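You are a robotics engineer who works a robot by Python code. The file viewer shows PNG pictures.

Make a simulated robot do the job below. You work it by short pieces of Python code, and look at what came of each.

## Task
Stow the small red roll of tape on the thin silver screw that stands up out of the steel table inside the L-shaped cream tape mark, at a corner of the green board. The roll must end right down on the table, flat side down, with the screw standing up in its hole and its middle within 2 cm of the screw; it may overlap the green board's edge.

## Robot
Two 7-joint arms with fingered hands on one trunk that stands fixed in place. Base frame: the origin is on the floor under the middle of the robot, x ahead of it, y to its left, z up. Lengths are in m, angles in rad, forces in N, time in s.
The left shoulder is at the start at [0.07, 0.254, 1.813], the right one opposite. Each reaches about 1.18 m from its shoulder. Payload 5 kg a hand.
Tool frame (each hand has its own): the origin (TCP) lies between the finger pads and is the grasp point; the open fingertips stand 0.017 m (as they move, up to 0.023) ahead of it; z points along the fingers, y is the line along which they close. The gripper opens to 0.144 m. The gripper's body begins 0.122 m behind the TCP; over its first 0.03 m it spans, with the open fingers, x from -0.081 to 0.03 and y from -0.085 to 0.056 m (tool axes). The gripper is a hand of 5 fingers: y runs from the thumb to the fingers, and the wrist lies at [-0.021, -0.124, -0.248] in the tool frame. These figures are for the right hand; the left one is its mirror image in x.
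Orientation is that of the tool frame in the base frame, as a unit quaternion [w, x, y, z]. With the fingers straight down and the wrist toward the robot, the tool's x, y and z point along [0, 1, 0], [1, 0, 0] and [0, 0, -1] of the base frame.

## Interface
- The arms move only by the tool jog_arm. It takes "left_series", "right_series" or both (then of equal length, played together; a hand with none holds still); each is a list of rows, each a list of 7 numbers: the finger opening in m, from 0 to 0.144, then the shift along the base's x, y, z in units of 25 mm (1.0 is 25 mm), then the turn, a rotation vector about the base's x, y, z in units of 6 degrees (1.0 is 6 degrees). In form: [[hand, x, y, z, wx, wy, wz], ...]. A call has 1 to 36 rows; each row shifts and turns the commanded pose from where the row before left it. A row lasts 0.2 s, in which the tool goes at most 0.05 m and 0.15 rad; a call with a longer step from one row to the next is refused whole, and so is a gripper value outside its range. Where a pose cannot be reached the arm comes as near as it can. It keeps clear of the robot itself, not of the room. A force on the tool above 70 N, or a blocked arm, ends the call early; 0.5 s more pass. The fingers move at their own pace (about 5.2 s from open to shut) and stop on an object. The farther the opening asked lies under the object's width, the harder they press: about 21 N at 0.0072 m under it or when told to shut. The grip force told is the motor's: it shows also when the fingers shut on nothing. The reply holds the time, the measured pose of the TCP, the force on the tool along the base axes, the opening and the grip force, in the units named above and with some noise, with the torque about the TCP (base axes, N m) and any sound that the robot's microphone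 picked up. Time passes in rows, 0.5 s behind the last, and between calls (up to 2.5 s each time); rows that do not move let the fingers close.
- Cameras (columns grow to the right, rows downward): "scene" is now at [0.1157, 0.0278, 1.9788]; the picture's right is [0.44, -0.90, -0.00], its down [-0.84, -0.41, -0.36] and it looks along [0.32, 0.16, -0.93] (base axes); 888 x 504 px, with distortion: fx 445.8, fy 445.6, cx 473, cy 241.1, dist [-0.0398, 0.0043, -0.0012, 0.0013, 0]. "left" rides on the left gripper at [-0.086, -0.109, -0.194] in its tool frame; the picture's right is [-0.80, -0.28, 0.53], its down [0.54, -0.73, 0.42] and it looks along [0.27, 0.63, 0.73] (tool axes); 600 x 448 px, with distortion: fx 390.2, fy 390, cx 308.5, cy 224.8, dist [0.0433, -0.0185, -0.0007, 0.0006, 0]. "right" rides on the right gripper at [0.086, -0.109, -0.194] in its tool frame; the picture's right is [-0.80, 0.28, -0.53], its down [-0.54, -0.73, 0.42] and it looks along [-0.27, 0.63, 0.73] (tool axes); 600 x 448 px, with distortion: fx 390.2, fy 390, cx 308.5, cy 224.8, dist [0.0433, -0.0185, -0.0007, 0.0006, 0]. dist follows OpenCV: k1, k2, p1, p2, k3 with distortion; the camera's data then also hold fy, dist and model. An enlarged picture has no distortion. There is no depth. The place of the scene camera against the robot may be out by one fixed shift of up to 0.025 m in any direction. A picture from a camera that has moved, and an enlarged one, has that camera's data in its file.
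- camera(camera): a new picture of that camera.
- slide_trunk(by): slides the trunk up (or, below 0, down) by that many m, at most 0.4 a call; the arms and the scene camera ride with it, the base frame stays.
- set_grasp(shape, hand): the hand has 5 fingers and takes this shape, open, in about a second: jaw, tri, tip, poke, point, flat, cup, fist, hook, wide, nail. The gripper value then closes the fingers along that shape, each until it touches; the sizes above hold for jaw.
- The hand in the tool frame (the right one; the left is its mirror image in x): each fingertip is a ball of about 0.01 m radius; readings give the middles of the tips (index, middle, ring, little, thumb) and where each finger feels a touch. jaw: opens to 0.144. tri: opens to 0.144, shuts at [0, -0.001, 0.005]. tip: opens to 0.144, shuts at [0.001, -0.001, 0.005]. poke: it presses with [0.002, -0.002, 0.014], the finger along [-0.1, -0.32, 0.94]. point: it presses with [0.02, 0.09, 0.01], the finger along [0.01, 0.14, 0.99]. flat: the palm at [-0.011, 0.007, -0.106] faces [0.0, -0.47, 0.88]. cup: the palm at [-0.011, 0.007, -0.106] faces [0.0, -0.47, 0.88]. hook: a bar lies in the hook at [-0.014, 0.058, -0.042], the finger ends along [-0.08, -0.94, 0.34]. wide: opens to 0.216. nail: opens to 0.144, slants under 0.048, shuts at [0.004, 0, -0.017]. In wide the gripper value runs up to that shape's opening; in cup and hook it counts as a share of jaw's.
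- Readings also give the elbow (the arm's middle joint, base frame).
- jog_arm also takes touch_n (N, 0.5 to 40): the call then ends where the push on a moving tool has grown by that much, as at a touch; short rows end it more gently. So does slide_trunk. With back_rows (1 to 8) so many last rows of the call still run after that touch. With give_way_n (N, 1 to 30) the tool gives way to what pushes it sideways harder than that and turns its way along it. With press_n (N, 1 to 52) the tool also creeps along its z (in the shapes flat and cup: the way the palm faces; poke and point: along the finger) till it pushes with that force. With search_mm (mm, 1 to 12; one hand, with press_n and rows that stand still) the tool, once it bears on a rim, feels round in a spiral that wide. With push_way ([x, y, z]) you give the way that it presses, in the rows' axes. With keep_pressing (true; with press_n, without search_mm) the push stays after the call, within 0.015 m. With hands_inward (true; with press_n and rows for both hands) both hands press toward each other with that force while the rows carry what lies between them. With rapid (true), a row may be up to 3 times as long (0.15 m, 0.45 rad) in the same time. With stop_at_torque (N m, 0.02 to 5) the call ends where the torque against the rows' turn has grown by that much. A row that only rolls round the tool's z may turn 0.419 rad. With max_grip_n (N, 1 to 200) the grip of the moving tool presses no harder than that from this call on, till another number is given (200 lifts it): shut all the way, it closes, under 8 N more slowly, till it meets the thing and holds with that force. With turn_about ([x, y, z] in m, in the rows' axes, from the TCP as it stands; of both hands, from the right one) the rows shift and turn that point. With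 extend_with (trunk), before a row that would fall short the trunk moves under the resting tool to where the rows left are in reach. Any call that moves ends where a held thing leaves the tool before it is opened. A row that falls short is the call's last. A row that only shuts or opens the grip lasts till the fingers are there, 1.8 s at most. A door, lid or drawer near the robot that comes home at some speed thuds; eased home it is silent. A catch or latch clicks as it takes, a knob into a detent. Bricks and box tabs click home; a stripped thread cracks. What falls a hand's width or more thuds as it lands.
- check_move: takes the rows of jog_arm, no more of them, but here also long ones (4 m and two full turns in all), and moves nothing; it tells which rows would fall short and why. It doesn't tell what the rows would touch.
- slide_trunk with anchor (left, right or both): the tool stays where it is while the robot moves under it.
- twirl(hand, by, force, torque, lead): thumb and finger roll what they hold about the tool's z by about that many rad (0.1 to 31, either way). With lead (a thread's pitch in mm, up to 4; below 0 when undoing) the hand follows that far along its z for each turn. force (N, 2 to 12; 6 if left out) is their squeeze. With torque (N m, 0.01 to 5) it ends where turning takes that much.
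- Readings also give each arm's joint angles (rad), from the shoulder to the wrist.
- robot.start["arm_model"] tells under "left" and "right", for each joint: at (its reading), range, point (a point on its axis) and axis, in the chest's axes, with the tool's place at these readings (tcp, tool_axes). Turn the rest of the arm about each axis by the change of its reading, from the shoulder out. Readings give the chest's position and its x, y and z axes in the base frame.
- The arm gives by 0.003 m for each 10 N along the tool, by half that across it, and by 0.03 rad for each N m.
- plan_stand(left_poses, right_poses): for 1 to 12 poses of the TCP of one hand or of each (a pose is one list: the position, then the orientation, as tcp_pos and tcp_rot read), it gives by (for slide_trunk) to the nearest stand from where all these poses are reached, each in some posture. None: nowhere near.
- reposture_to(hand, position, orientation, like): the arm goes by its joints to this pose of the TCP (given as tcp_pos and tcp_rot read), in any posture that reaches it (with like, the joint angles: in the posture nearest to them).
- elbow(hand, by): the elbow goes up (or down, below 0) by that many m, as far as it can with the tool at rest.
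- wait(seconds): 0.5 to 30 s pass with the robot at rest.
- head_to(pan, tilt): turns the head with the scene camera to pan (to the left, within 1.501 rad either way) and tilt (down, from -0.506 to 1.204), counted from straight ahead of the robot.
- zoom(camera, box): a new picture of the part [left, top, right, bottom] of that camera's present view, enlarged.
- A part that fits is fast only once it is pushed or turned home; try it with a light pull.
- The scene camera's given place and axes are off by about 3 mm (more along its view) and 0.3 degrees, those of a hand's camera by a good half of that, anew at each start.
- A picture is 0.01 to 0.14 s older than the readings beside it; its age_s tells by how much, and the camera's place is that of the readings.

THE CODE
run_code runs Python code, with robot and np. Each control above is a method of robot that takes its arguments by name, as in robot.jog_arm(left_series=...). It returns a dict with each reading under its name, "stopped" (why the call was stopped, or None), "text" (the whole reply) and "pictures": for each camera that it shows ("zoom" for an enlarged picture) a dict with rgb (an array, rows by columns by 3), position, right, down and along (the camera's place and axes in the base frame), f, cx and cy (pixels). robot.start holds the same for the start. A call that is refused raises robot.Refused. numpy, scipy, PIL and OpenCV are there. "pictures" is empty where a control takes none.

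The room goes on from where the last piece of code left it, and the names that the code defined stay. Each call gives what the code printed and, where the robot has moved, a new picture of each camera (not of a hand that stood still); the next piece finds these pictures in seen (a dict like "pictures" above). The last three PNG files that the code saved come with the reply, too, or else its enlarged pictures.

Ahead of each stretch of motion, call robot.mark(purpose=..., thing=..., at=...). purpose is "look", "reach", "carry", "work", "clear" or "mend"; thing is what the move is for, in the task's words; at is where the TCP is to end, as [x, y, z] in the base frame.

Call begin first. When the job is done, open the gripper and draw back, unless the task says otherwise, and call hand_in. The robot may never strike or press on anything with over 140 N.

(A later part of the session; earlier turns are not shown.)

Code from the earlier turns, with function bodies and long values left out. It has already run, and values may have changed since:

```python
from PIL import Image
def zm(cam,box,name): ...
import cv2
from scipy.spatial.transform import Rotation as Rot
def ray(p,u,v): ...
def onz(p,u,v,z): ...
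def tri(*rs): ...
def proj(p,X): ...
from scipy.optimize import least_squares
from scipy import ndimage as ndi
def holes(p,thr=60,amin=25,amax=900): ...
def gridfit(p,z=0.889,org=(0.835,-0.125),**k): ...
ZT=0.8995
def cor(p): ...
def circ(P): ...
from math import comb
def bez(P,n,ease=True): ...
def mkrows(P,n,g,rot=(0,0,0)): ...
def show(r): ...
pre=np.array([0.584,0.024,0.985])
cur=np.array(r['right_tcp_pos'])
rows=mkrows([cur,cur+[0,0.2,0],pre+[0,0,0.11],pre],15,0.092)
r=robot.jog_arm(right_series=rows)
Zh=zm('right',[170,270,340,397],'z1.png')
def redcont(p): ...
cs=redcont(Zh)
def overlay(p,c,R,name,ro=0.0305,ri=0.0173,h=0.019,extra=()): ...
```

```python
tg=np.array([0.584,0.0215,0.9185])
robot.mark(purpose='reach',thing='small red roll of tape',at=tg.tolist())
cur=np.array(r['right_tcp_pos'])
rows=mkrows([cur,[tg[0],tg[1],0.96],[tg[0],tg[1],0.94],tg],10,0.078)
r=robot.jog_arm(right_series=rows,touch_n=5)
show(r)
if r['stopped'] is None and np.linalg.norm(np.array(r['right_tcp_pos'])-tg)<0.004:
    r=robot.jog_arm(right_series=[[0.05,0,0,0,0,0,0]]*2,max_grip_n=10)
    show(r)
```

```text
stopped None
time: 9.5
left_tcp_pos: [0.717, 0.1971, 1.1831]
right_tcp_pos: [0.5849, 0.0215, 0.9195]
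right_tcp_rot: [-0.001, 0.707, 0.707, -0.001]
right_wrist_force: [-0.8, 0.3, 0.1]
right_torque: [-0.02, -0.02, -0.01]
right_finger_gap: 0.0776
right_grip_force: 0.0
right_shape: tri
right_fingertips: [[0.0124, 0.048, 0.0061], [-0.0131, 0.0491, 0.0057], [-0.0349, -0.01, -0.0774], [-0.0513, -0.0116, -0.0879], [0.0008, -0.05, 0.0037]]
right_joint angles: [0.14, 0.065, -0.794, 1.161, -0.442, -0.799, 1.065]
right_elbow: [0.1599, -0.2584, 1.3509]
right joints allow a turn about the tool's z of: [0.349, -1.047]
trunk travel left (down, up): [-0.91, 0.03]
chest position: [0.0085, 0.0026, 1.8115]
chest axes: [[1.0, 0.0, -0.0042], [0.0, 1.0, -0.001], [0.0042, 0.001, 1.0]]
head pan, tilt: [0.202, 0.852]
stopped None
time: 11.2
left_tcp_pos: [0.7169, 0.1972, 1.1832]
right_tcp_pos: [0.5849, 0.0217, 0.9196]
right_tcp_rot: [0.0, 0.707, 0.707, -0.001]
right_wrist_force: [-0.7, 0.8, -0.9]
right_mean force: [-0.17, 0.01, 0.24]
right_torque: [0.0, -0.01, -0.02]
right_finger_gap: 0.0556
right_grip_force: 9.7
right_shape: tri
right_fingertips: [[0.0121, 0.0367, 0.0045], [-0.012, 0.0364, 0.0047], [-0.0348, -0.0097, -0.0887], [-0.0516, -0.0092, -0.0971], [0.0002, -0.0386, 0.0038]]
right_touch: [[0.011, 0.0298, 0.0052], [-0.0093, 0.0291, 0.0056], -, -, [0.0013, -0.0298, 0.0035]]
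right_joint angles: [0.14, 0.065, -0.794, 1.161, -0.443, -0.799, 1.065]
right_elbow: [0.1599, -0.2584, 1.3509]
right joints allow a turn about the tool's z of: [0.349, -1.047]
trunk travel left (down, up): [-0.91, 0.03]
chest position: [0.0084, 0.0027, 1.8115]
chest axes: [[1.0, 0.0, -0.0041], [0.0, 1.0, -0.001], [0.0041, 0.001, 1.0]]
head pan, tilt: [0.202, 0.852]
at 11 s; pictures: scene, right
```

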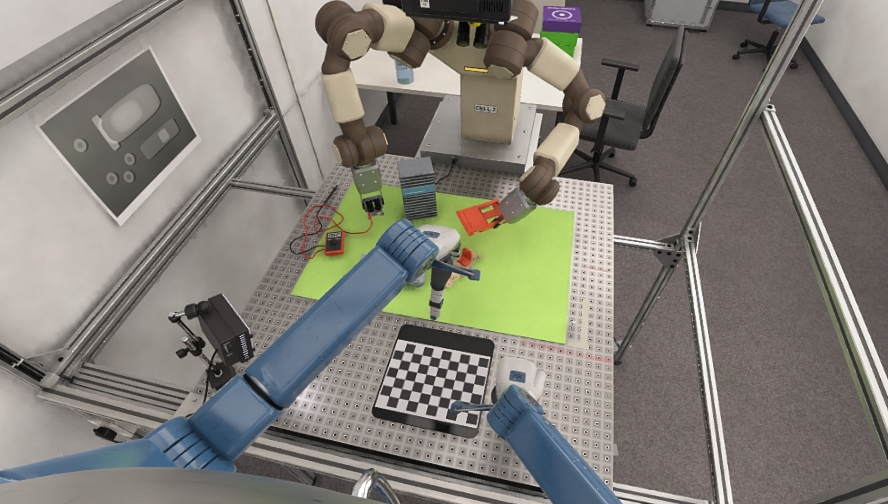

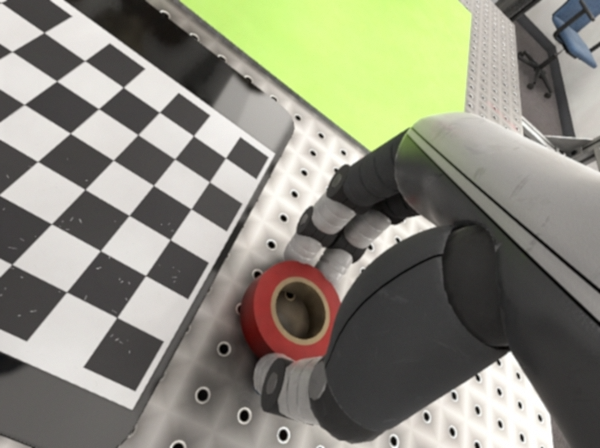

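```python
def pose(r):
    q=r['right_tcp_rot'];return np.array(r['right_tcp_pos']),Rot.from_quat([q[1],q[2],q[3],q[0]]).as_matrix()
Zg=zm('right',[210,245,380,372],'z1.png')
cs=redcont(Zg)
c,rad=circ(np.array([onz(Zg,u,v,ZT+0.019)[:2] for u,v in cs[1]]));print(c,rad)
p,R=pose(r)
c_tool=R.T@(np.array([*c,ZT+0.0095])-p);R_tool=R.T
print('in tool',c_tool)
overlay(Zg,[*c,ZT+0.0095],np.eye(3),'z1.png')
hover=np.array([0.829,-0.1335,0.968])
cur=p
rows=mkrows([cur,cur+[0,0,0.10],cur+[0.05,-0.03,0.10],hover+[-0.03,0.02,0.07],hover],14,0.05,rot=(4.4,0,0))
print(bez([cur,cur+[0,0,0.10],cur+[0.05,-0.03,0.10],hover+[-0.03,0.02,0.07],hover],14)[0].round(3))
print(robot.check_move(right_series=rows+[[0.05,0,0,-1,0,0,0]]*2)['text'])
```

```text
3.54 times; it has an f, cx and cy of its own {'position': array([0.4756, 0.1087, 1.1135]), 'right': array([ 0.2857, -0.7966,  0.5327]), 'down': array([-0.7272, -0.5423, -0.4209]), 'along': array([ 0.6242, -0.2672, -0.7342]), 'f': 1379.4, 'cx': 347.5, 'cy': -71.4, 'age_s': 0.032} (447, 600, 3)
[0.5833043  0.02225511] 0.020589616315856395
in tool [ 0.00057011 -0.00158071  0.01060145]
[[ 0.585  0.022  0.92 ]
 [ 0.585  0.022  0.93 ]
 [ 0.587  0.021  0.947]
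 [ 0.593  0.017  0.969]
 [ 0.608  0.007  0.99 ]
 [ 0.632 -0.008  1.005]
 [ 0.66  -0.025  1.013]
 [ 0.69  -0.044  1.016]
 [ 0.719 -0.063  1.016]
 [ 0.748 -0.081  1.014]
 [ 0.774 -0.098  1.008]
 [ 0.796 -0.112  0.999]
 [ 0.813 -0.123  0.988]
 [ 0.824 -0.13   0.977]
 [ 0.829 -0.134  0.968]]
right hand would fall short: row 16 (row 16: the arm is stretched; short by 0.007 m and 0.0 rad; the last pose is in reach with the trunk moved by -0.15 m; with extend_with the robot looks for a place from which the rows are in reach)
right fingertips at the last pose, as now bent (base frame): [[0.865, -0.12, 0.913], [0.864, -0.144, 0.911], [0.818, -0.175, 1.003], [0.819, -0.192, 1.01], [0.789, -0.133, 0.913]]
at 11 s; pictures: scene, z1.png
```

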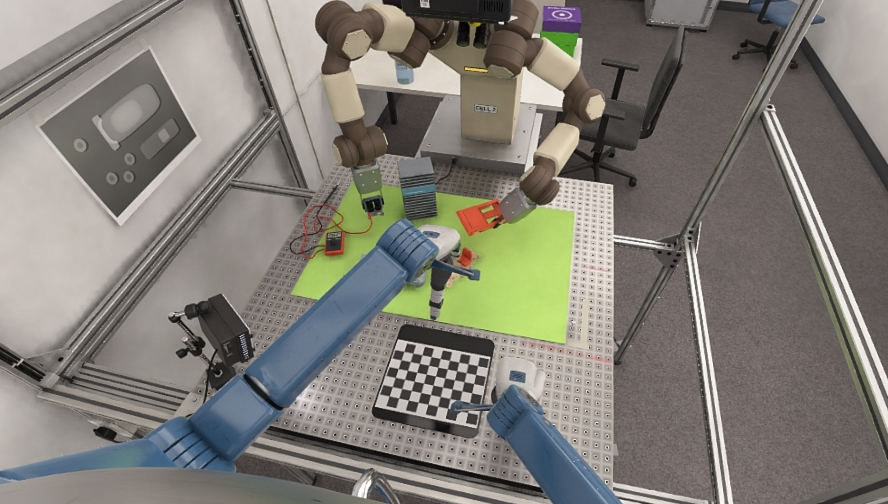

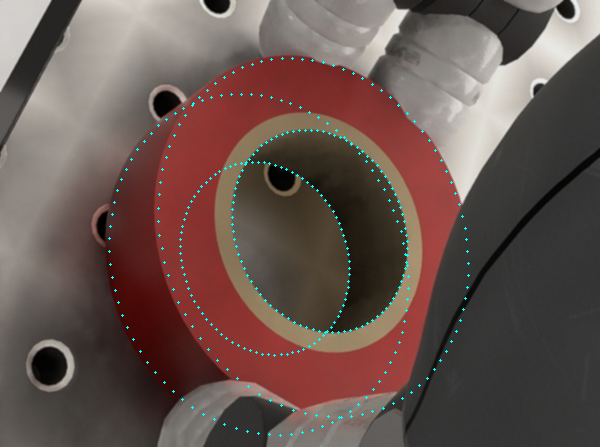

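```python
robot.mark(purpose='carry',thing='small red roll of tape',at=[0.829,-0.1335,0.922])
hi=hover+[0,0,0.062]
cur=pose(r)[0]
rows=mkrows([cur,cur+[0,0,0.10],cur+[0.04,-0.025,0.115],hi+[-0.06,0.04,0.005],hi],14,0.05,rot=(4.4,0,0))
r=robot.jog_arm(right_series=rows)
show(r)
if r['stopped'] is None and r['right_grip_force']>5:
    r=robot.slide_trunk(by=-0.06)
    show(r)
```

```text
stopped stopped in row 8 (right hand): the held thing left the tool; the commanded pose is now the measured one
time: 13.2
left_tcp_pos: [0.7174, 0.1964, 1.1817]
right_tcp_pos: [0.7048, -0.0539, 1.0283]
right_tcp_rot: [-0.017, 0.707, 0.707, 0.014]
right_wrist_force: [0.1, -0.7, 0.2]
right_torque: [0.02, 0.0, 0.01]
right_finger_gap: 0.0488
right_grip_force: 0.0
right_shape: tri
right_fingertips: [[0.0128, 0.035, 0.0048], [-0.0124, 0.0355, 0.0061], [-0.0348, -0.0099, -0.0822], [-0.0518, -0.0104, -0.0928], [0.0002, -0.0363, 0.0041]]
right_joint angles: [0.288, 0.202, -0.728, 1.326, -0.087, -0.904, 0.826]
right_elbow: [0.2245, -0.3263, 1.3762]
right joints allow a turn about the tool's z of: [0.873, -2.094]
trunk travel left (down, up): [-0.91, 0.03]
chest position: [0.0108, -0.0004, 1.8129]
chest axes: [[1.0, 0.0, -0.0057], [0.0, 1.0, -0.0002], [0.0057, 0.0002, 1.0]]
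head pan, tilt: [0.202, 0.852]
stopped in row 8 (right hand): the held thing left the tool; the commanded pose is now the measured one
at 13 s; pictures: scene, right
```

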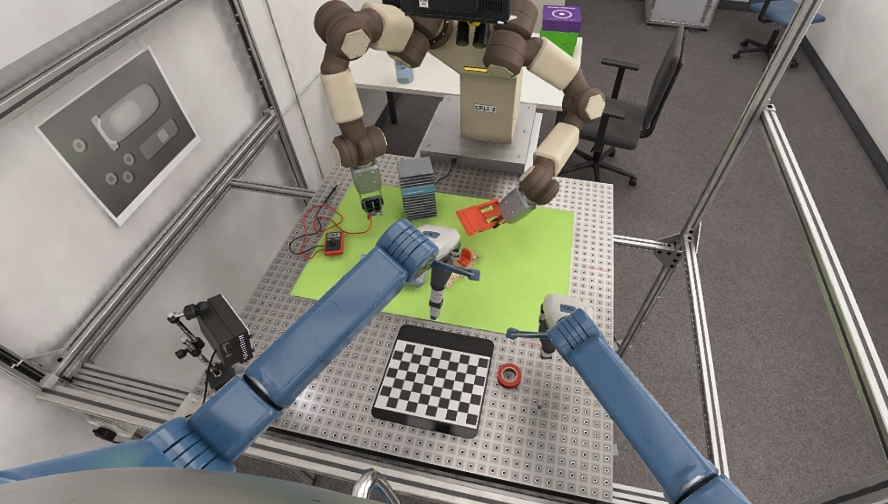

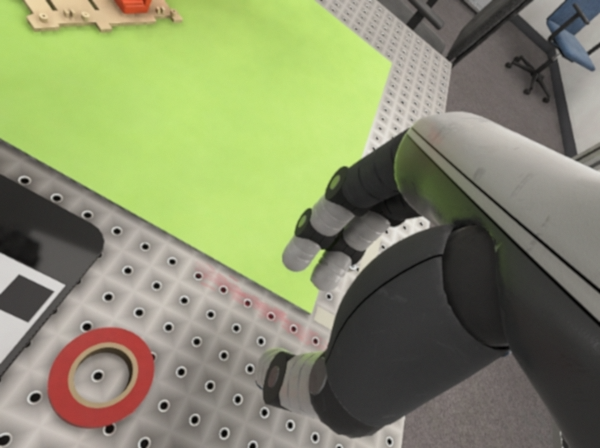

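```python
Zd=zm('right',[15,310,195,445],'z1.png')
Zd2=zm('scene',[450,310,598,394],'z2.png')
pl=robot.camera(camera='left');Image.fromarray(pl['pictures']['left']['rgb']).save('z3.png')
print(pl['text'])
for p_ in (Zd,cor(Zd2)):
    cs=redcont(p_)
    P=np.array([onz(p_,u,v,ZT+0.019)[:2] for u,v in cs[1]])
    c,rad=circ(P);print(c,rad,np.std(np.linalg.norm(P-c,axis=1)))
```

```text
3.34 times; it has an f, cx and cy of its own {'position': array([0.5959, 0.0238, 1.2255]), 'right': array([ 0.2843, -0.8193,  0.4979]), 'down': array([-0.7273, -0.5226, -0.4447]), 'along': array([ 0.6246, -0.2357, -0.7445]), 'f': 1304.5, 'cx': 969.5, 'cy': -280.7, 'age_s': 0.038} (447, 600, 3)
5.92 times; it has an f, cx and cy of its own {'position': array([0.154 , 0.0194, 2.0066]), 'right': array([ 2.009e-01, -9.796e-01, -9.000e-04]), 'down': array([-0.7406, -0.1513, -0.6547]), 'along': array([ 0.6412,  0.1323, -0.7559]), 'f': 2641.1, 'cx': 139.8, 'cy': -409.4, 'age_s': 0.018} (505, 888, 3)
taken
[0.64927047 0.02120397] 0.02047196753336915 5.026889217038858e-05
[0.65007322 0.02080674] 0.020581425891719445 0.00011585731319696196
at 13 s; pictures: z1.png, z2.png, z3.png
```

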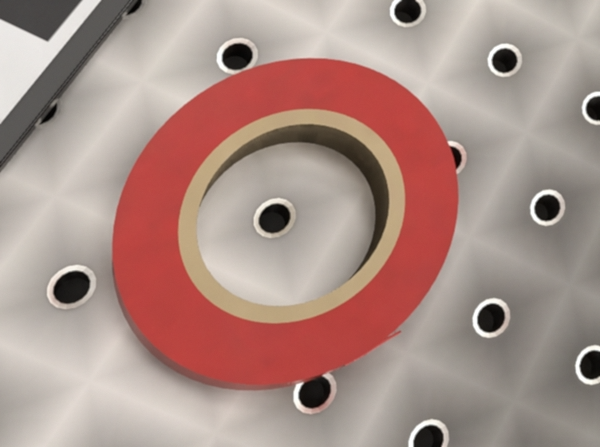

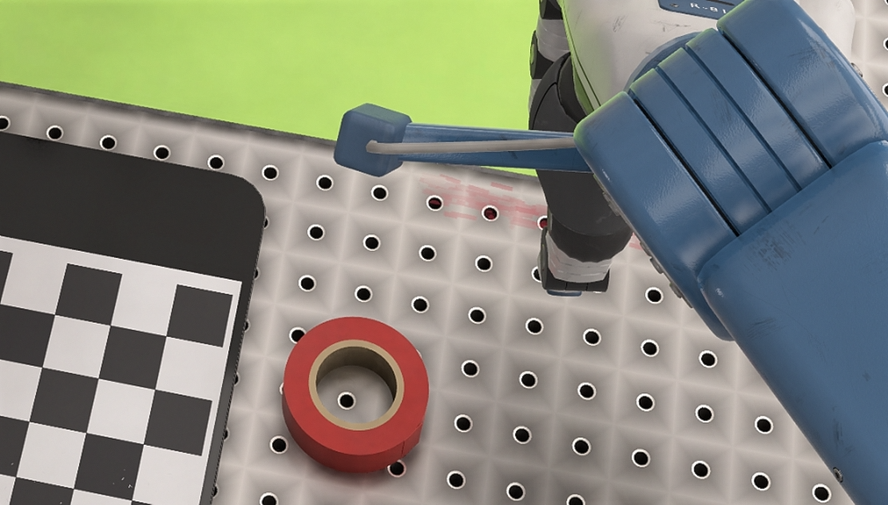

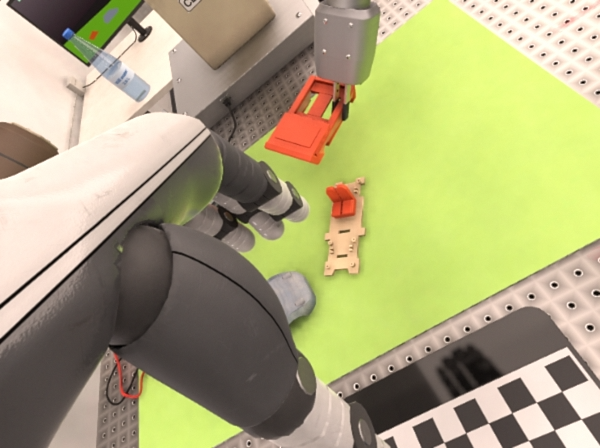

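```python
R0q=Rot.from_quat([0.70711,0.70711,0,0])
def rotto(r,Rt):
    return np.degrees((Rt*Rot.from_matrix(pose(r)[1]).inv()).as_rotvec())
Rg=Rot.from_rotvec(np.radians([0,-1.2,0]))*R0q
tg=np.array([0.6505,0.0215,0.921])
robot.mark(purpose='mend',thing='small red roll of tape',at=[0.6505,0.0215,0.915])
cur=pose(r)[0]
rows=mkrows([cur,[tg[0]+0.01,tg[1]-0.014,1.02],[tg[0],tg[1],1.0],[tg[0],tg[1],0.97],tg],13,0.082,rot=rotto(r,Rg))
r=robot.jog_arm(right_series=rows)
show(r)
if r['stopped'] is None:
    cur=pose(r)[0]
    d=(tg-cur)[:2]/3/0.025
    rows=[[0.076,float(d[0]),float(d[1]),-0.06,0,0,0]]*3+[[0.076,0,0,-0.03,0,0,0]]*7
    r=robot.jog_arm(right_series=rows,touch_n=2.0)
    show(r)
```

```text
stopped None
time: 16.3
left_tcp_pos: [0.7174, 0.1972, 1.1831]
right_tcp_pos: [0.6488, 0.0242, 0.9217]
right_tcp_rot: [0.008, 0.707, 0.708, 0.008]
right_wrist_force: [0.4, 0.0, -0.1]
right_torque: [-0.01, 0.0, 0.0]
right_finger_gap: 0.0793
right_grip_force: 0.1
right_shape: tri
right_fingertips: [[0.0129, 0.0511, 0.0052], [-0.012, 0.0509, 0.0061], [-0.0347, -0.0094, -0.0785], [-0.0512, -0.0118, -0.0875], [0.0004, -0.0525, 0.0038]]
right_joint angles: [0.246, 0.017, -0.773, 1.012, -0.431, -0.731, 1.058]
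right_elbow: [0.2071, -0.2368, 1.3636]
right joints allow a turn about the tool's z of: [0.349, -0.873]
trunk travel left (down, up): [-0.91, 0.03]
chest position: [0.0081, 0.0027, 1.8115]
chest axes: [[1.0, 0.0, -0.0044], [0.0, 1.0, -0.0012], [0.0044, 0.0012, 1.0]]
head pan, tilt: [0.202, 0.852]
stopped stopped in row 4 (right hand): the force on the tool changed by as much as was asked; the commanded pose now lies on the row's line, as far along as the tool got
time: 17.7
left_tcp_pos: [0.7176, 0.197, 1.1831]
right_tcp_pos: [0.6506, 0.0221, 0.9189]
right_tcp_rot: [0.008, 0.707, 0.708, 0.008]
right_wrist_force: [0.5, 0.8, 1.0]
right_torque: [-0.03, 0.03, 0.02]
right_finger_gap: 0.0758
right_grip_force: 0.2
right_shape: tri
right_fingertips: [[0.0124, 0.0479, 0.0048], [-0.0126, 0.0482, 0.006], [-0.0354, -0.0103, -0.0788], [-0.0517, -0.0119, -0.0878], [-0.0001, -0.0489, 0.0041]]
right_touch: [-, -, -, -, [0.0057, -0.055, 0.0173]]
right_joint angles: [0.251, 0.016, -0.77, 0.995, -0.431, -0.719, 1.059]
right_elbow: [0.2126, -0.2363, 1.367]
right joints allow a turn about the tool's z of: [0.349, -0.873]
trunk travel left (down, up): [-0.91, 0.03]
chest position: [0.0082, 0.0025, 1.8114]
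chest axes: [[1.0, 0.0, -0.0045], [0.0, 1.0, -0.0011], [0.0045, 0.0011, 1.0]]
head pan, tilt: [0.202, 0.852]
stopped in row 4 (right hand): the force on the tool changed by as much as was asked; the commanded pose now lies on the row's line, as far along as the tool got
at 18 s; pictures: scene, right
```

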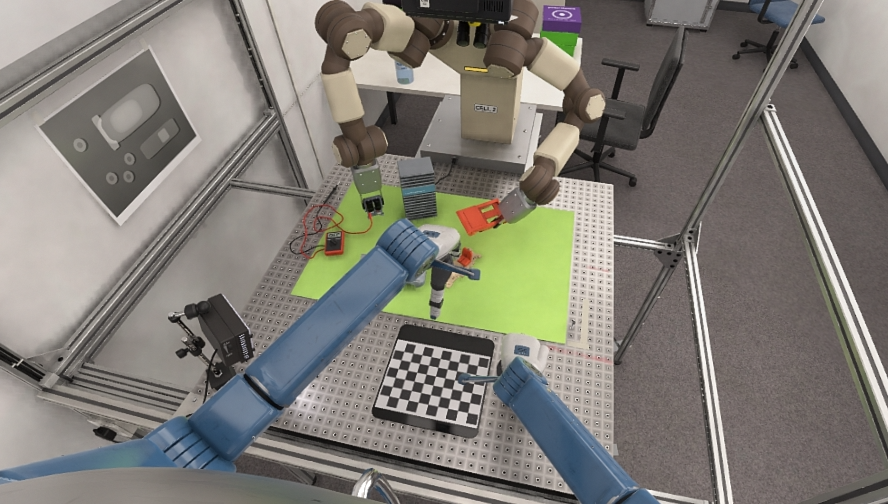

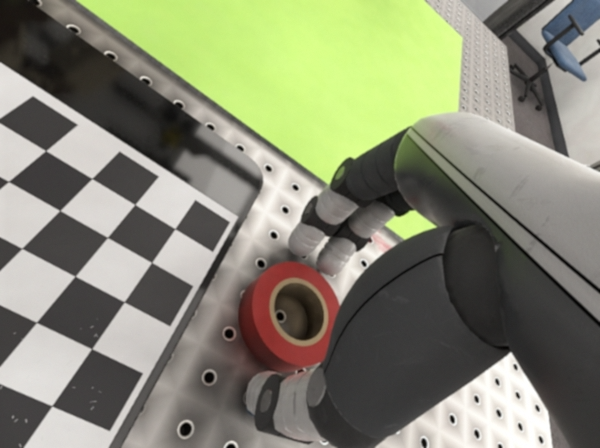

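```python
Zt=zm('right',[190,200,420,448],'z1.png')
p,R=pose(r)
cs=redcont(Zt)
P=np.array([onz(Zt,u,v,ZT+0.019)[:2] for u,v in cs[1]])
c,rad=circ(P);print(c,rad)
tips=[p+R@np.array(t) for t in r['right_fingertips']]
print(np.round(tips,4))
Zt2=zm('right',[215,330,373,448],'z2.png')
overlay(Zt2,[*c,ZT+0.0095],np.eye(3),'z2.png',extra=[tips[4],p+R@np.array([0.0057,-0.055,0.0173])])
Zt3=zm('right',[250,180,408,298],'z3.png')
overlay(Zt3,[*c,ZT+0.0095],np.eye(3),'z3.png',extra=[tips[0],tips[1]])
```

```text
1.82 times; it has an f, cx and cy of its own {'position': array([0.5375, 0.1068, 1.1093]), 'right': array([ 0.2742, -0.7955,  0.5403]), 'down': array([-0.7141, -0.5448, -0.4396]), 'along': array([ 0.644 , -0.2653, -0.7174]), 'f': 709.5, 'cx': 306.3, 'cy': 45.0, 'age_s': 0.042} (447, 600, 3)
[0.64872908 0.02201019] 0.0205906188251961
[[ 0.6986  0.0346  0.9152]
 [ 0.6989  0.0096  0.914 ]
 [ 0.6386 -0.0133  0.9974]
 [ 0.6368 -0.0296  1.0064]
 [ 0.6018  0.0219  0.9137]]
3.81 times; it has an f, cx and cy of its own {'position': array([0.5375, 0.1068, 1.1093]), 'right': array([ 0.2742, -0.7955,  0.5403]), 'down': array([-0.7141, -0.5448, -0.4396]), 'along': array([ 0.644 , -0.2653, -0.7174]), 'f': 1487.6, 'cx': 355.0, 'cy': -397.8, 'age_s': 0.042} (447, 600, 3)
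3.79 times; it has an f, cx and cy of its own {'position': array([0.5375, 0.1068, 1.1093]), 'right': array([ 0.2742, -0.7955,  0.5403]), 'down': array([-0.7141, -0.5448, -0.4396]), 'along': array([ 0.644 , -0.2653, -0.7174]), 'f': 1478.6, 'cx': 222.7, 'cy': 169.6, 'age_s': 0.042} (447, 600, 3)
at 18 s; pictures: z1.png, z2.png, z3.png
```

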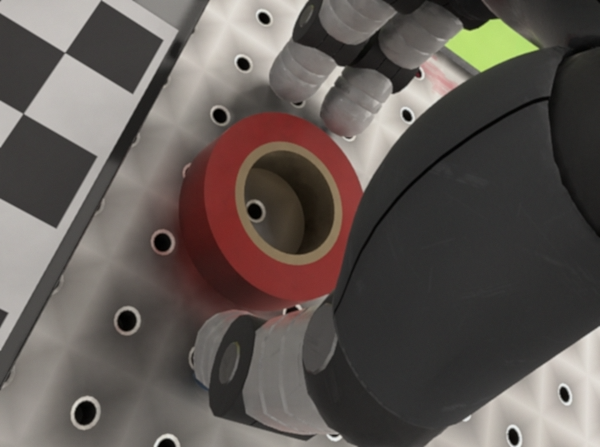

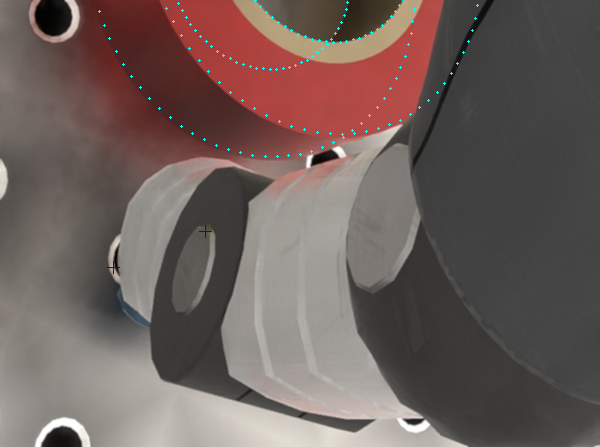

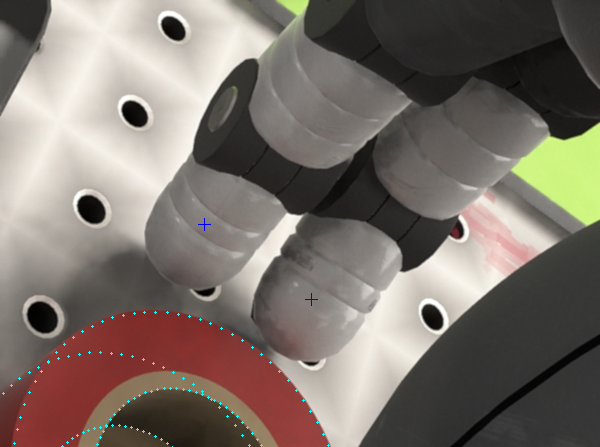

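```python
robot.mark(purpose='mend',thing='small red roll of tape',at=[0.6505,0.022,0.9175])
rows=[[0.045,0,0,0,0,0.5/6,0]]*3+[[0.045,0,0,0,0,0,0]]*5
r=robot.jog_arm(right_series=rows,max_grip_n=6,turn_about=[-0.05,0.0,-0.0185])
show(r)
```

```text
stopped None
time: 19.5
left_tcp_pos: [0.7174, 0.1971, 1.1832]
right_tcp_pos: [0.6521, 0.0203, 0.9165]
right_tcp_rot: [0.001, 0.706, 0.708, -0.002]
right_wrist_force: [-0.1, 0.8, 2.1]
right_mean force: [0.56, 0.36, 1.98]
right_torque: [-0.04, 0.0, 0.02]
right_finger_gap: 0.0544
right_grip_force: 6.1
right_shape: tri
right_fingertips: [[0.0114, 0.0351, 0.0048], [-0.0117, 0.0355, 0.006], [-0.0353, -0.0087, -0.0899], [-0.0518, -0.0087, -0.0981], [0.0003, -0.0406, 0.0036]]
right_touch: [[0.0096, 0.028, 0.0052], [-0.0117, 0.0291, 0.0075], -, -, [0.0006, -0.0319, 0.0055]]
right_joint angles: [0.264, 0.012, -0.77, 0.984, -0.391, -0.733, 1.028]
right_elbow: [0.2158, -0.2339, 1.3685]
right joints allow a turn about the tool's z of: [0.349, -0.698]
trunk travel left (down, up): [-0.91, 0.03]
chest position: [0.008, 0.0026, 1.8115]
chest axes: [[1.0, 0.0, -0.0044], [0.0, 1.0, -0.0011], [0.0044, 0.0011, 1.0]]
head pan, tilt: [0.202, 0.852]
at 20 s; pictures: scene, right
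```

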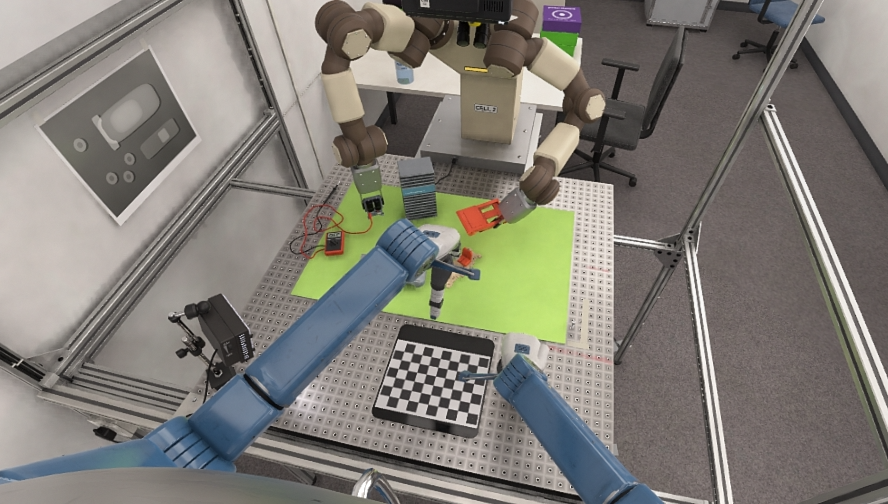

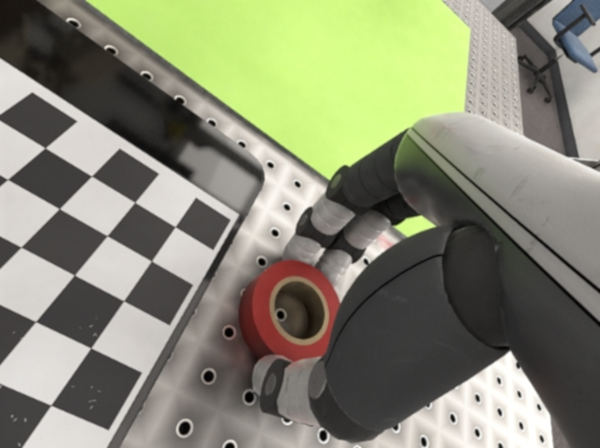

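```python
def fitroll(Z,c0,R0_=None):
    cs=redcont(Z);uv=cs[1][::3].astype(float)
    rs=[ray(Z,u,v) for u,v in uv];o=rs[0][0];D=np.array([d for _,d in rs])
    def res(x):
        n=Rot.from_rotvec([x[3],x[4],0]).apply([0,0,1.]);top=x[:3]+0.0095*n
        P=o+D*(((top-o)@n)/(D@n))[:,None]
        return np.linalg.norm(P-top,axis=1)-0.02058
    s=least_squares(res,[*c0,0,0],x_scale=[1e-3]*3+[0.02]*2,loss='soft_l1',f_scale=1e-4)
    return s.x[:3],np.degrees(s.x[3:]),np.std(s.fun)
def inhand(r,name='z1.png'):
    Z=robot.zoom(camera='right',box=[210,245,380,372])['pictures']['zoom']
    p,R=pose(r);c,t,e=fitroll(Z,p-[0,0,0.008])
    print('roll',c.round(4),'tilt',t.round(1),'err',round(e,5),'in tool',(R.T@(c-p)).round(4))
    overlay(Z,c,Rot.from_rotvec(np.radians([*t,0])).as_matrix(),name)
    return Z,c,t
inhand(r,'z1.png')
robot.mark(purpose='carry',thing='small red roll of tape',at=[0.83,-0.1335,0.92])
rows=[[0.045,0,0,d/25,0,0,0] for d in (2,4,6,7,6,3)]
r=robot.jog_arm(right_series=rows)
show(r)
inhand(r,'z2.png');
```

```text
roll [0.6519 0.0215 0.9074] tilt [-0.1 -0.2] err 5e-05 in tool [ 0.0012 -0.0002  0.0091]
stopped None
time: 21.0
left_tcp_pos: [0.7175, 0.1971, 1.1831]
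right_tcp_pos: [0.6522, 0.02, 0.9442]
right_tcp_rot: [0.0, 0.706, 0.708, -0.001]
right_wrist_force: [0.1, 0.5, -0.4]
right_torque: [-0.01, 0.02, -0.02]
right_finger_gap: 0.0544
right_grip_force: 5.9
right_shape: tri
right_fingertips: [[0.0114, 0.0351, 0.0048], [-0.0117, 0.0355, 0.006], [-0.0362, -0.0062, -0.0937], [-0.0527, -0.0072, -0.1005], [0.0003, -0.0406, 0.0036]]
right_touch: [[0.0095, 0.0279, 0.0049], [-0.011, 0.0286, 0.0063], -, -, [-0.0007, -0.0308, 0.0042]]
right_joint angles: [0.243, 0.038, -0.764, 1.096, -0.353, -0.803, 0.979]
right_elbow: [0.2032, -0.2491, 1.3611]
right joints allow a turn about the tool's z of: [0.349, -0.873]
trunk travel left (down, up): [-0.91, 0.03]
chest position: [0.0082, 0.0024, 1.8115]
chest axes: [[1.0, 0.0, -0.0045], [0.0, 1.0, -0.001], [0.0045, 0.001, 1.0]]
head pan, tilt: [0.202, 0.852]
roll [0.6513 0.0206 0.9359] tilt [ 0.5 -0.1] err 5e-05 in tool [ 0.0006 -0.0009  0.0083]
at 21 s; pictures: scene, right, z1.png, z2.png
```

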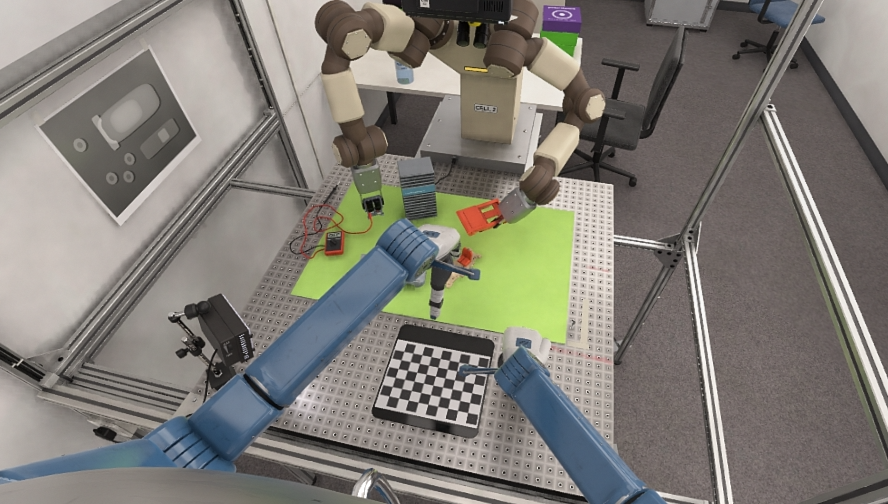

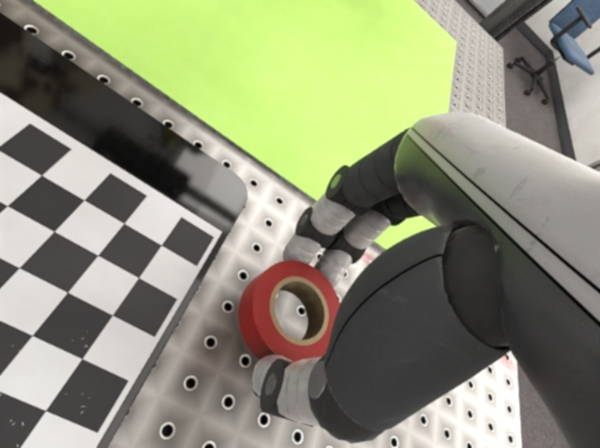

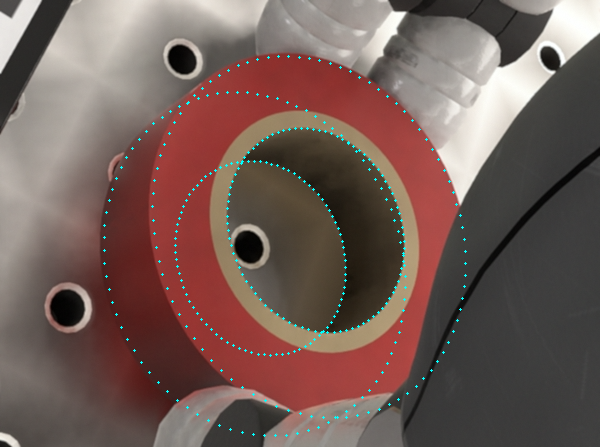

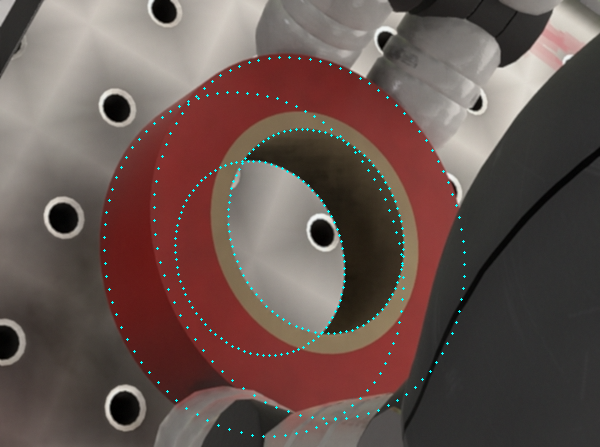

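```python
robot.mark(purpose='carry',thing='small red roll of tape',at=[0.829,-0.1335,0.919])
hi=np.array([0.829,-0.1335,1.012])
Rp=Rot.from_rotvec(np.radians([4.0,0,0]))*R0q
cur=pose(r)[0]
rows=mkrows([cur,cur+[0.01,-0.008,0.04],hi+[-0.08,0.07,-0.005],hi],18,0.045,rot=rotto(r,Rp))
r=robot.jog_arm(right_series=rows)
show(r)
if r['stopped'] is None and r['right_grip_force']>3:
    r=robot.slide_trunk(by=-0.05)
    show(r)
    Zv,c,t=inhand(r,'z1.png')
```

```text
stopped None
time: 25.9
left_tcp_pos: [0.7176, 0.1953, 1.1822]
right_tcp_pos: [0.8296, -0.1334, 1.0136]
right_tcp_rot: [-0.026, 0.708, 0.706, 0.023]
right_wrist_force: [-1.8, -0.3, 0.1]
right_torque: [-0.02, -0.04, -0.03]
right_finger_gap: 0.0542
right_grip_force: 6.0
right_shape: tri
right_fingertips: [[0.0114, 0.0351, 0.0048], [-0.0117, 0.0355, 0.006], [-0.0362, -0.0062, -0.0937], [-0.0527, -0.0072, -0.1005], [-0.0006, -0.0404, 0.0042]]
right_touch: [[0.009, 0.0284, 0.0052], [-0.0113, 0.0286, 0.006], -, -, [-0.0024, -0.0308, 0.0037]]
right_joint angles: [0.517, 0.185, -0.686, 0.918, 0.157, -0.668, 0.627]
right_elbow: [0.3224, -0.3189, 1.422]
right joints allow a turn about the tool's z of: [1.047, -0.524]
trunk travel left (down, up): [-0.91, 0.03]
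chest position: [0.0096, 0.0025, 1.8107]
chest axes: [[1.0, 0.0, -0.0053], [0.0, 1.0, -0.0004], [0.0053, 0.0004, 1.0]]
head pan, tilt: [0.202, 0.852]
stopped None
time: 27.1
left_tcp_pos: [0.7175, 0.1976, 1.1331]
right_tcp_pos: [0.828, -0.1326, 0.9629]
right_tcp_rot: [-0.026, 0.708, 0.706, 0.023]
right_wrist_force: [-0.7, 0.5, -0.5]
right_torque: [0.03, 0.0, -0.02]
right_finger_gap: 0.0542
right_grip_force: 5.8
right_shape: tri
right_fingertips: [[0.0114, 0.0351, 0.0048], [-0.0117, 0.0355, 0.006], [-0.0362, -0.0062, -0.0937], [-0.0527, -0.0072, -0.1005], [-0.0006, -0.0404, 0.0042]]
right_touch: [[0.0091, 0.0274, 0.005], [-0.0117, 0.0279, 0.0063], -, -, [-0.0017, -0.0311, 0.0039]]
right_joint angles: [0.52, 0.192, -0.705, 0.918, 0.164, -0.668, 0.642]
right_elbow: [0.3208, -0.3226, 1.3737]
trunk travel left (down, up): [-0.86, 0.08]
chest position: [0.0089, 0.0021, 1.7615]
chest axes: [[1.0, 0.0, -0.005], [0.0, 1.0, -0.0003], [0.005, 0.0003, 1.0]]
head pan, tilt: [0.202, 0.852]
roll [ 0.8268 -0.1327  0.9543] tilt [4.5 0.1] err 5e-05 in tool [-0.0007 -0.0011  0.0086]
at 27 s; pictures: scene, right, left, z1.png
```

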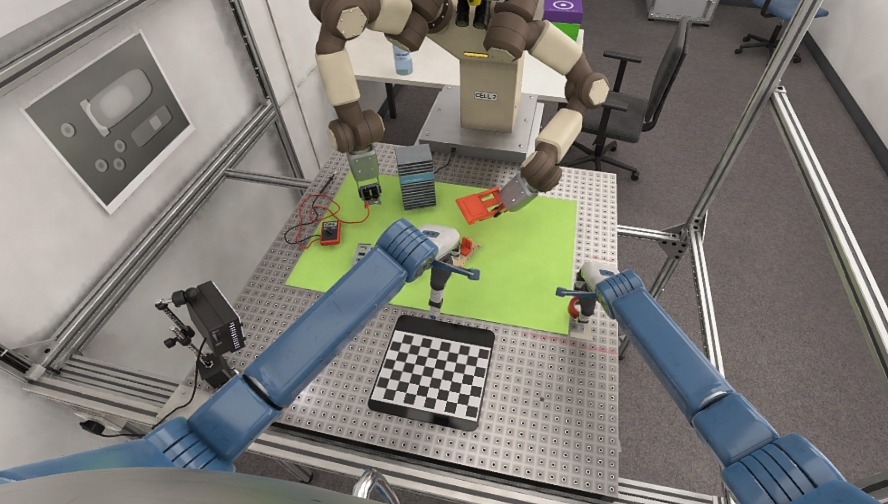

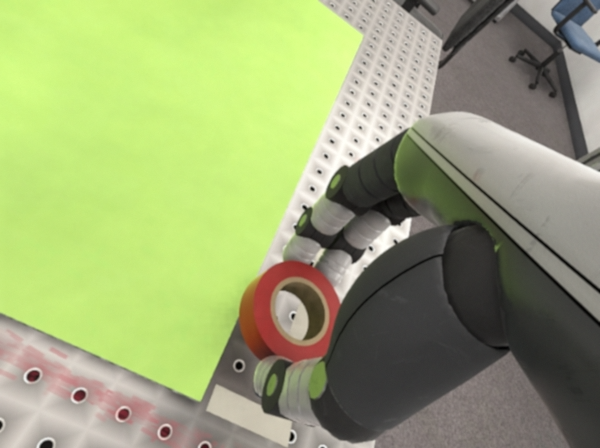

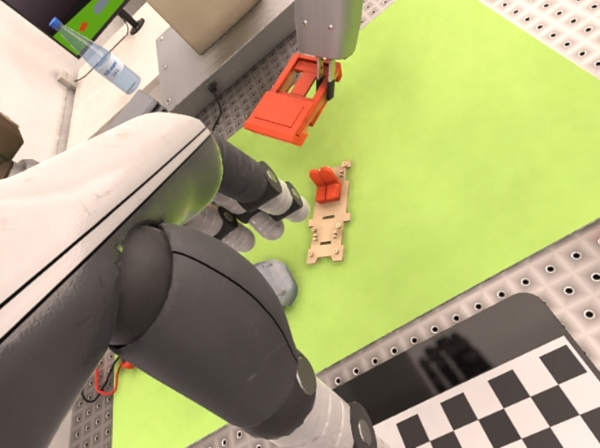

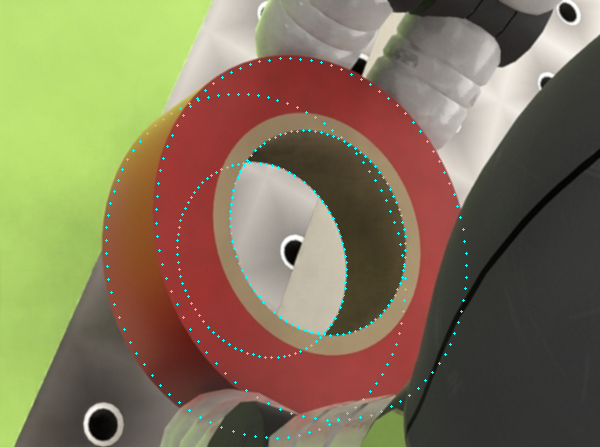

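```python
print('hole (expected 0.8026,-0.1285)',onz(Zv,103,425,0.900))
Zw=zm('right',[140,320,310,447],'z1.png')
print('corner',onz(seen['right'],201,401,0.904))
Zx=zm('scene',[510,268,658,352],'z2.png')
overlay(cor(Zx),c,Rot.from_rotvec(np.radians([*t,0])).as_matrix(),'z3.png',extra=[[0.828,-0.1285,0.9],[0.828,-0.1285,0.931]])
rows=[[0.045,0,0,-0.25,0,0,0]]*8
print(robot.check_move(right_series=rows)['text'])
```

```text
hole (expected 0.8026,-0.1285) [ 0.80230205 -0.12785646  0.9       ]
3.56 times; it has an f, cx and cy of its own {'position': array([ 0.7203, -0.0606,  1.1628]), 'right': array([ 0.2823, -0.8316,  0.4783]), 'down': array([-0.7286, -0.5102, -0.457 ]), 'along': array([ 0.624 , -0.2195, -0.7499]), 'f': 1388.7, 'cx': 594.7, 'cy': -336.3, 'age_s': 0.024} (447, 600, 3)
corner [ 0.77294094 -0.11327276  0.904     ]
5.93 times; it has an f, cx and cy of its own {'position': array([0.1525, 0.0196, 1.9566]), 'right': array([ 2.010e-01, -9.796e-01, -7.000e-04]), 'down': array([-0.7401, -0.1514, -0.6552]), 'along': array([ 0.6417,  0.1322, -0.7555]), 'f': 2643.9, 'cx': -218.9, 'cy': -159.9, 'age_s': 0.037} (505, 888, 3)
every row is in reach
right fingertips at the last pose, as now bent (base frame): [[0.865, -0.121, 0.91], [0.865, -0.145, 0.907], [0.823, -0.175, 1.004], [0.822, -0.193, 1.011], [0.789, -0.134, 0.91]]
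at 27 s; pictures: scene, z1.png, z2.png, z3.png
```

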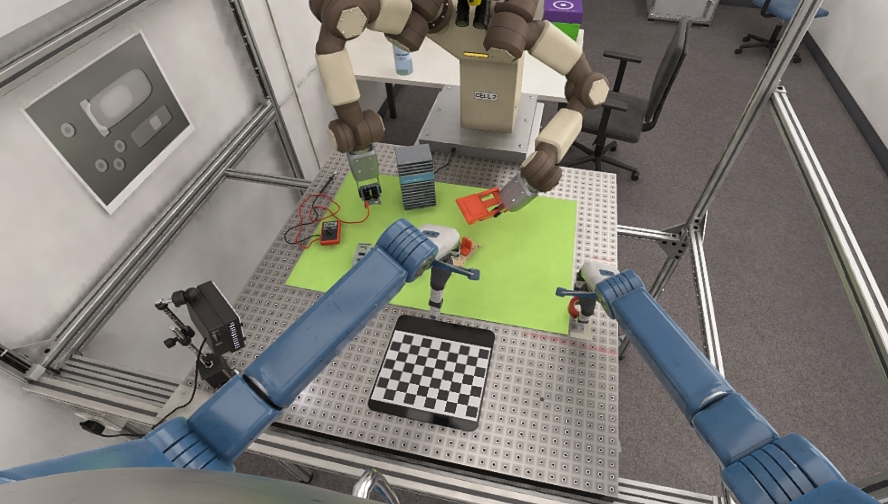

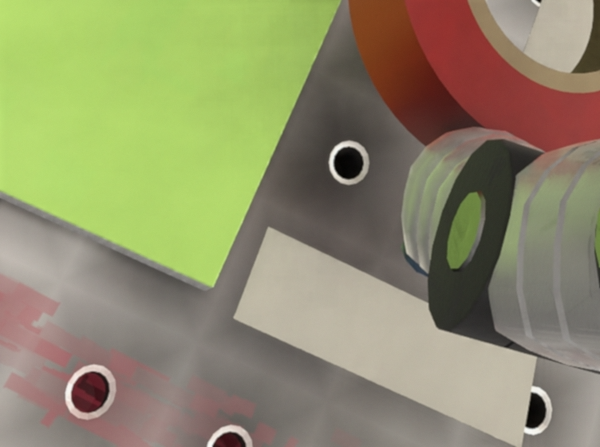

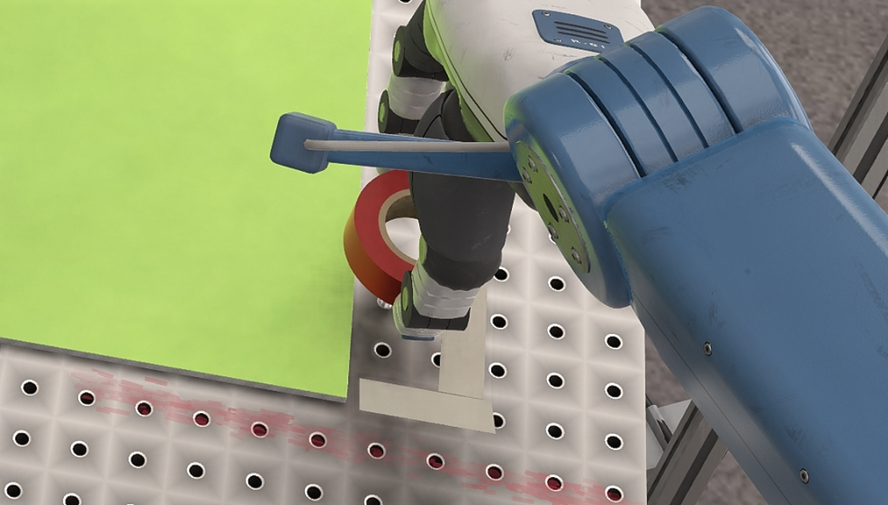

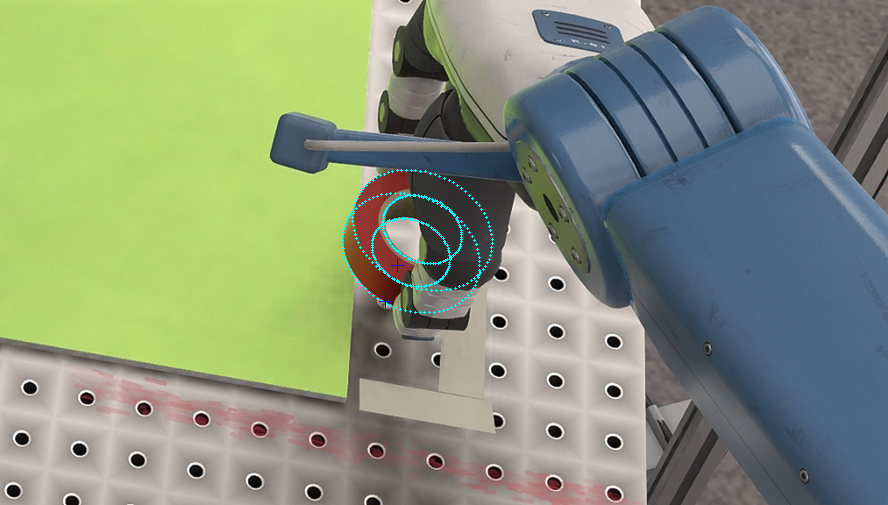

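```python
robot.mark(purpose='carry',thing='small red roll of tape',at=[0.829,-0.133,0.919])
dz=[3,5,5,5,5,5,4,3,2.5,2,1.5,1,1,1,1,1,1,1]
rows=[[0.045,(0.25/25 if i<4 else 0),0,-d/25,0,0,0] for i,d in enumerate(dz)]
r=robot.jog_arm(right_series=rows,touch_n=2.5)
show(r)
Zv=zm('right',[210,245,380,372],'z1.png')
Zx=zm('scene',[510,268,658,352],'z2.png')
```

```text
stopped stopped in row 16 (right hand): the force on the tool changed by as much as was asked; the commanded pose now lies on the row's line, as far along as the tool got
time: 30.8
left_tcp_pos: [0.7183, 0.1961, 1.1329]
right_tcp_pos: [0.8291, -0.1338, 0.9211]
right_tcp_rot: [-0.026, 0.708, 0.706, 0.023]
right_wrist_force: [1.3, -0.9, -0.7]
right_torque: [-0.02, -0.01, 0.04]
right_finger_gap: 0.0544
right_grip_force: 6.2
right_shape: tri
right_fingertips: [[0.0114, 0.0351, 0.0048], [-0.0133, 0.0359, 0.006], [-0.0362, -0.0062, -0.0937], [-0.0527, -0.0072, -0.1005], [-0.0003, -0.0403, 0.0044]]
right_touch: [[0.009, 0.028, 0.0045], [-0.013, 0.0276, 0.0064], -, -, [-0.0008, -0.0312, 0.0042]]
right_joint angles: [0.559, 0.127, -0.705, 0.712, 0.154, -0.529, 0.627]
right_elbow: [0.3388, -0.2903, 1.381]
right joints allow a turn about the tool's z of: [0.698, -0.175]
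trunk travel left (down, up): [-0.86, 0.08]
chest position: [0.0094, 0.0024, 1.7613]
chest axes: [[1.0, 0.0, -0.0053], [0.0, 1.0, -0.0005], [0.0053, 0.0005, 1.0]]
head pan, tilt: [0.202, 0.852]
stopped in row 16 (right hand): the force on the tool changed by as much as was asked; the commanded pose now lies on the row's line, as far along as the tool got
3.54 times; it has an f, cx and cy of its own {'position': array([ 0.7228, -0.0602,  1.1192]), 'right': array([ 0.2823, -0.8318,  0.4779]), 'down': array([-0.729 , -0.5098, -0.4568]), 'along': array([ 0.6236, -0.2195, -0.7504]), 'f': 1379.4, 'cx': 347.5, 'cy': -71.4, 'age_s': 0.048} (447, 600, 3)
5.93 times; it has an f, cx and cy of its own {'position': array([0.153 , 0.0199, 1.9565]), 'right': array([ 2.010e-01, -9.796e-01, -6.000e-04]), 'down': array([-0.7403, -0.1515, -0.6549]), 'along': array([ 0.6415,  0.1321, -0.7557]), 'f': 2643.9, 'cx': -218.9, 'cy': -159.9, 'age_s': 0.028} (505, 888, 3)
at 31 s; pictures: scene, right, z1.png, z2.png
```

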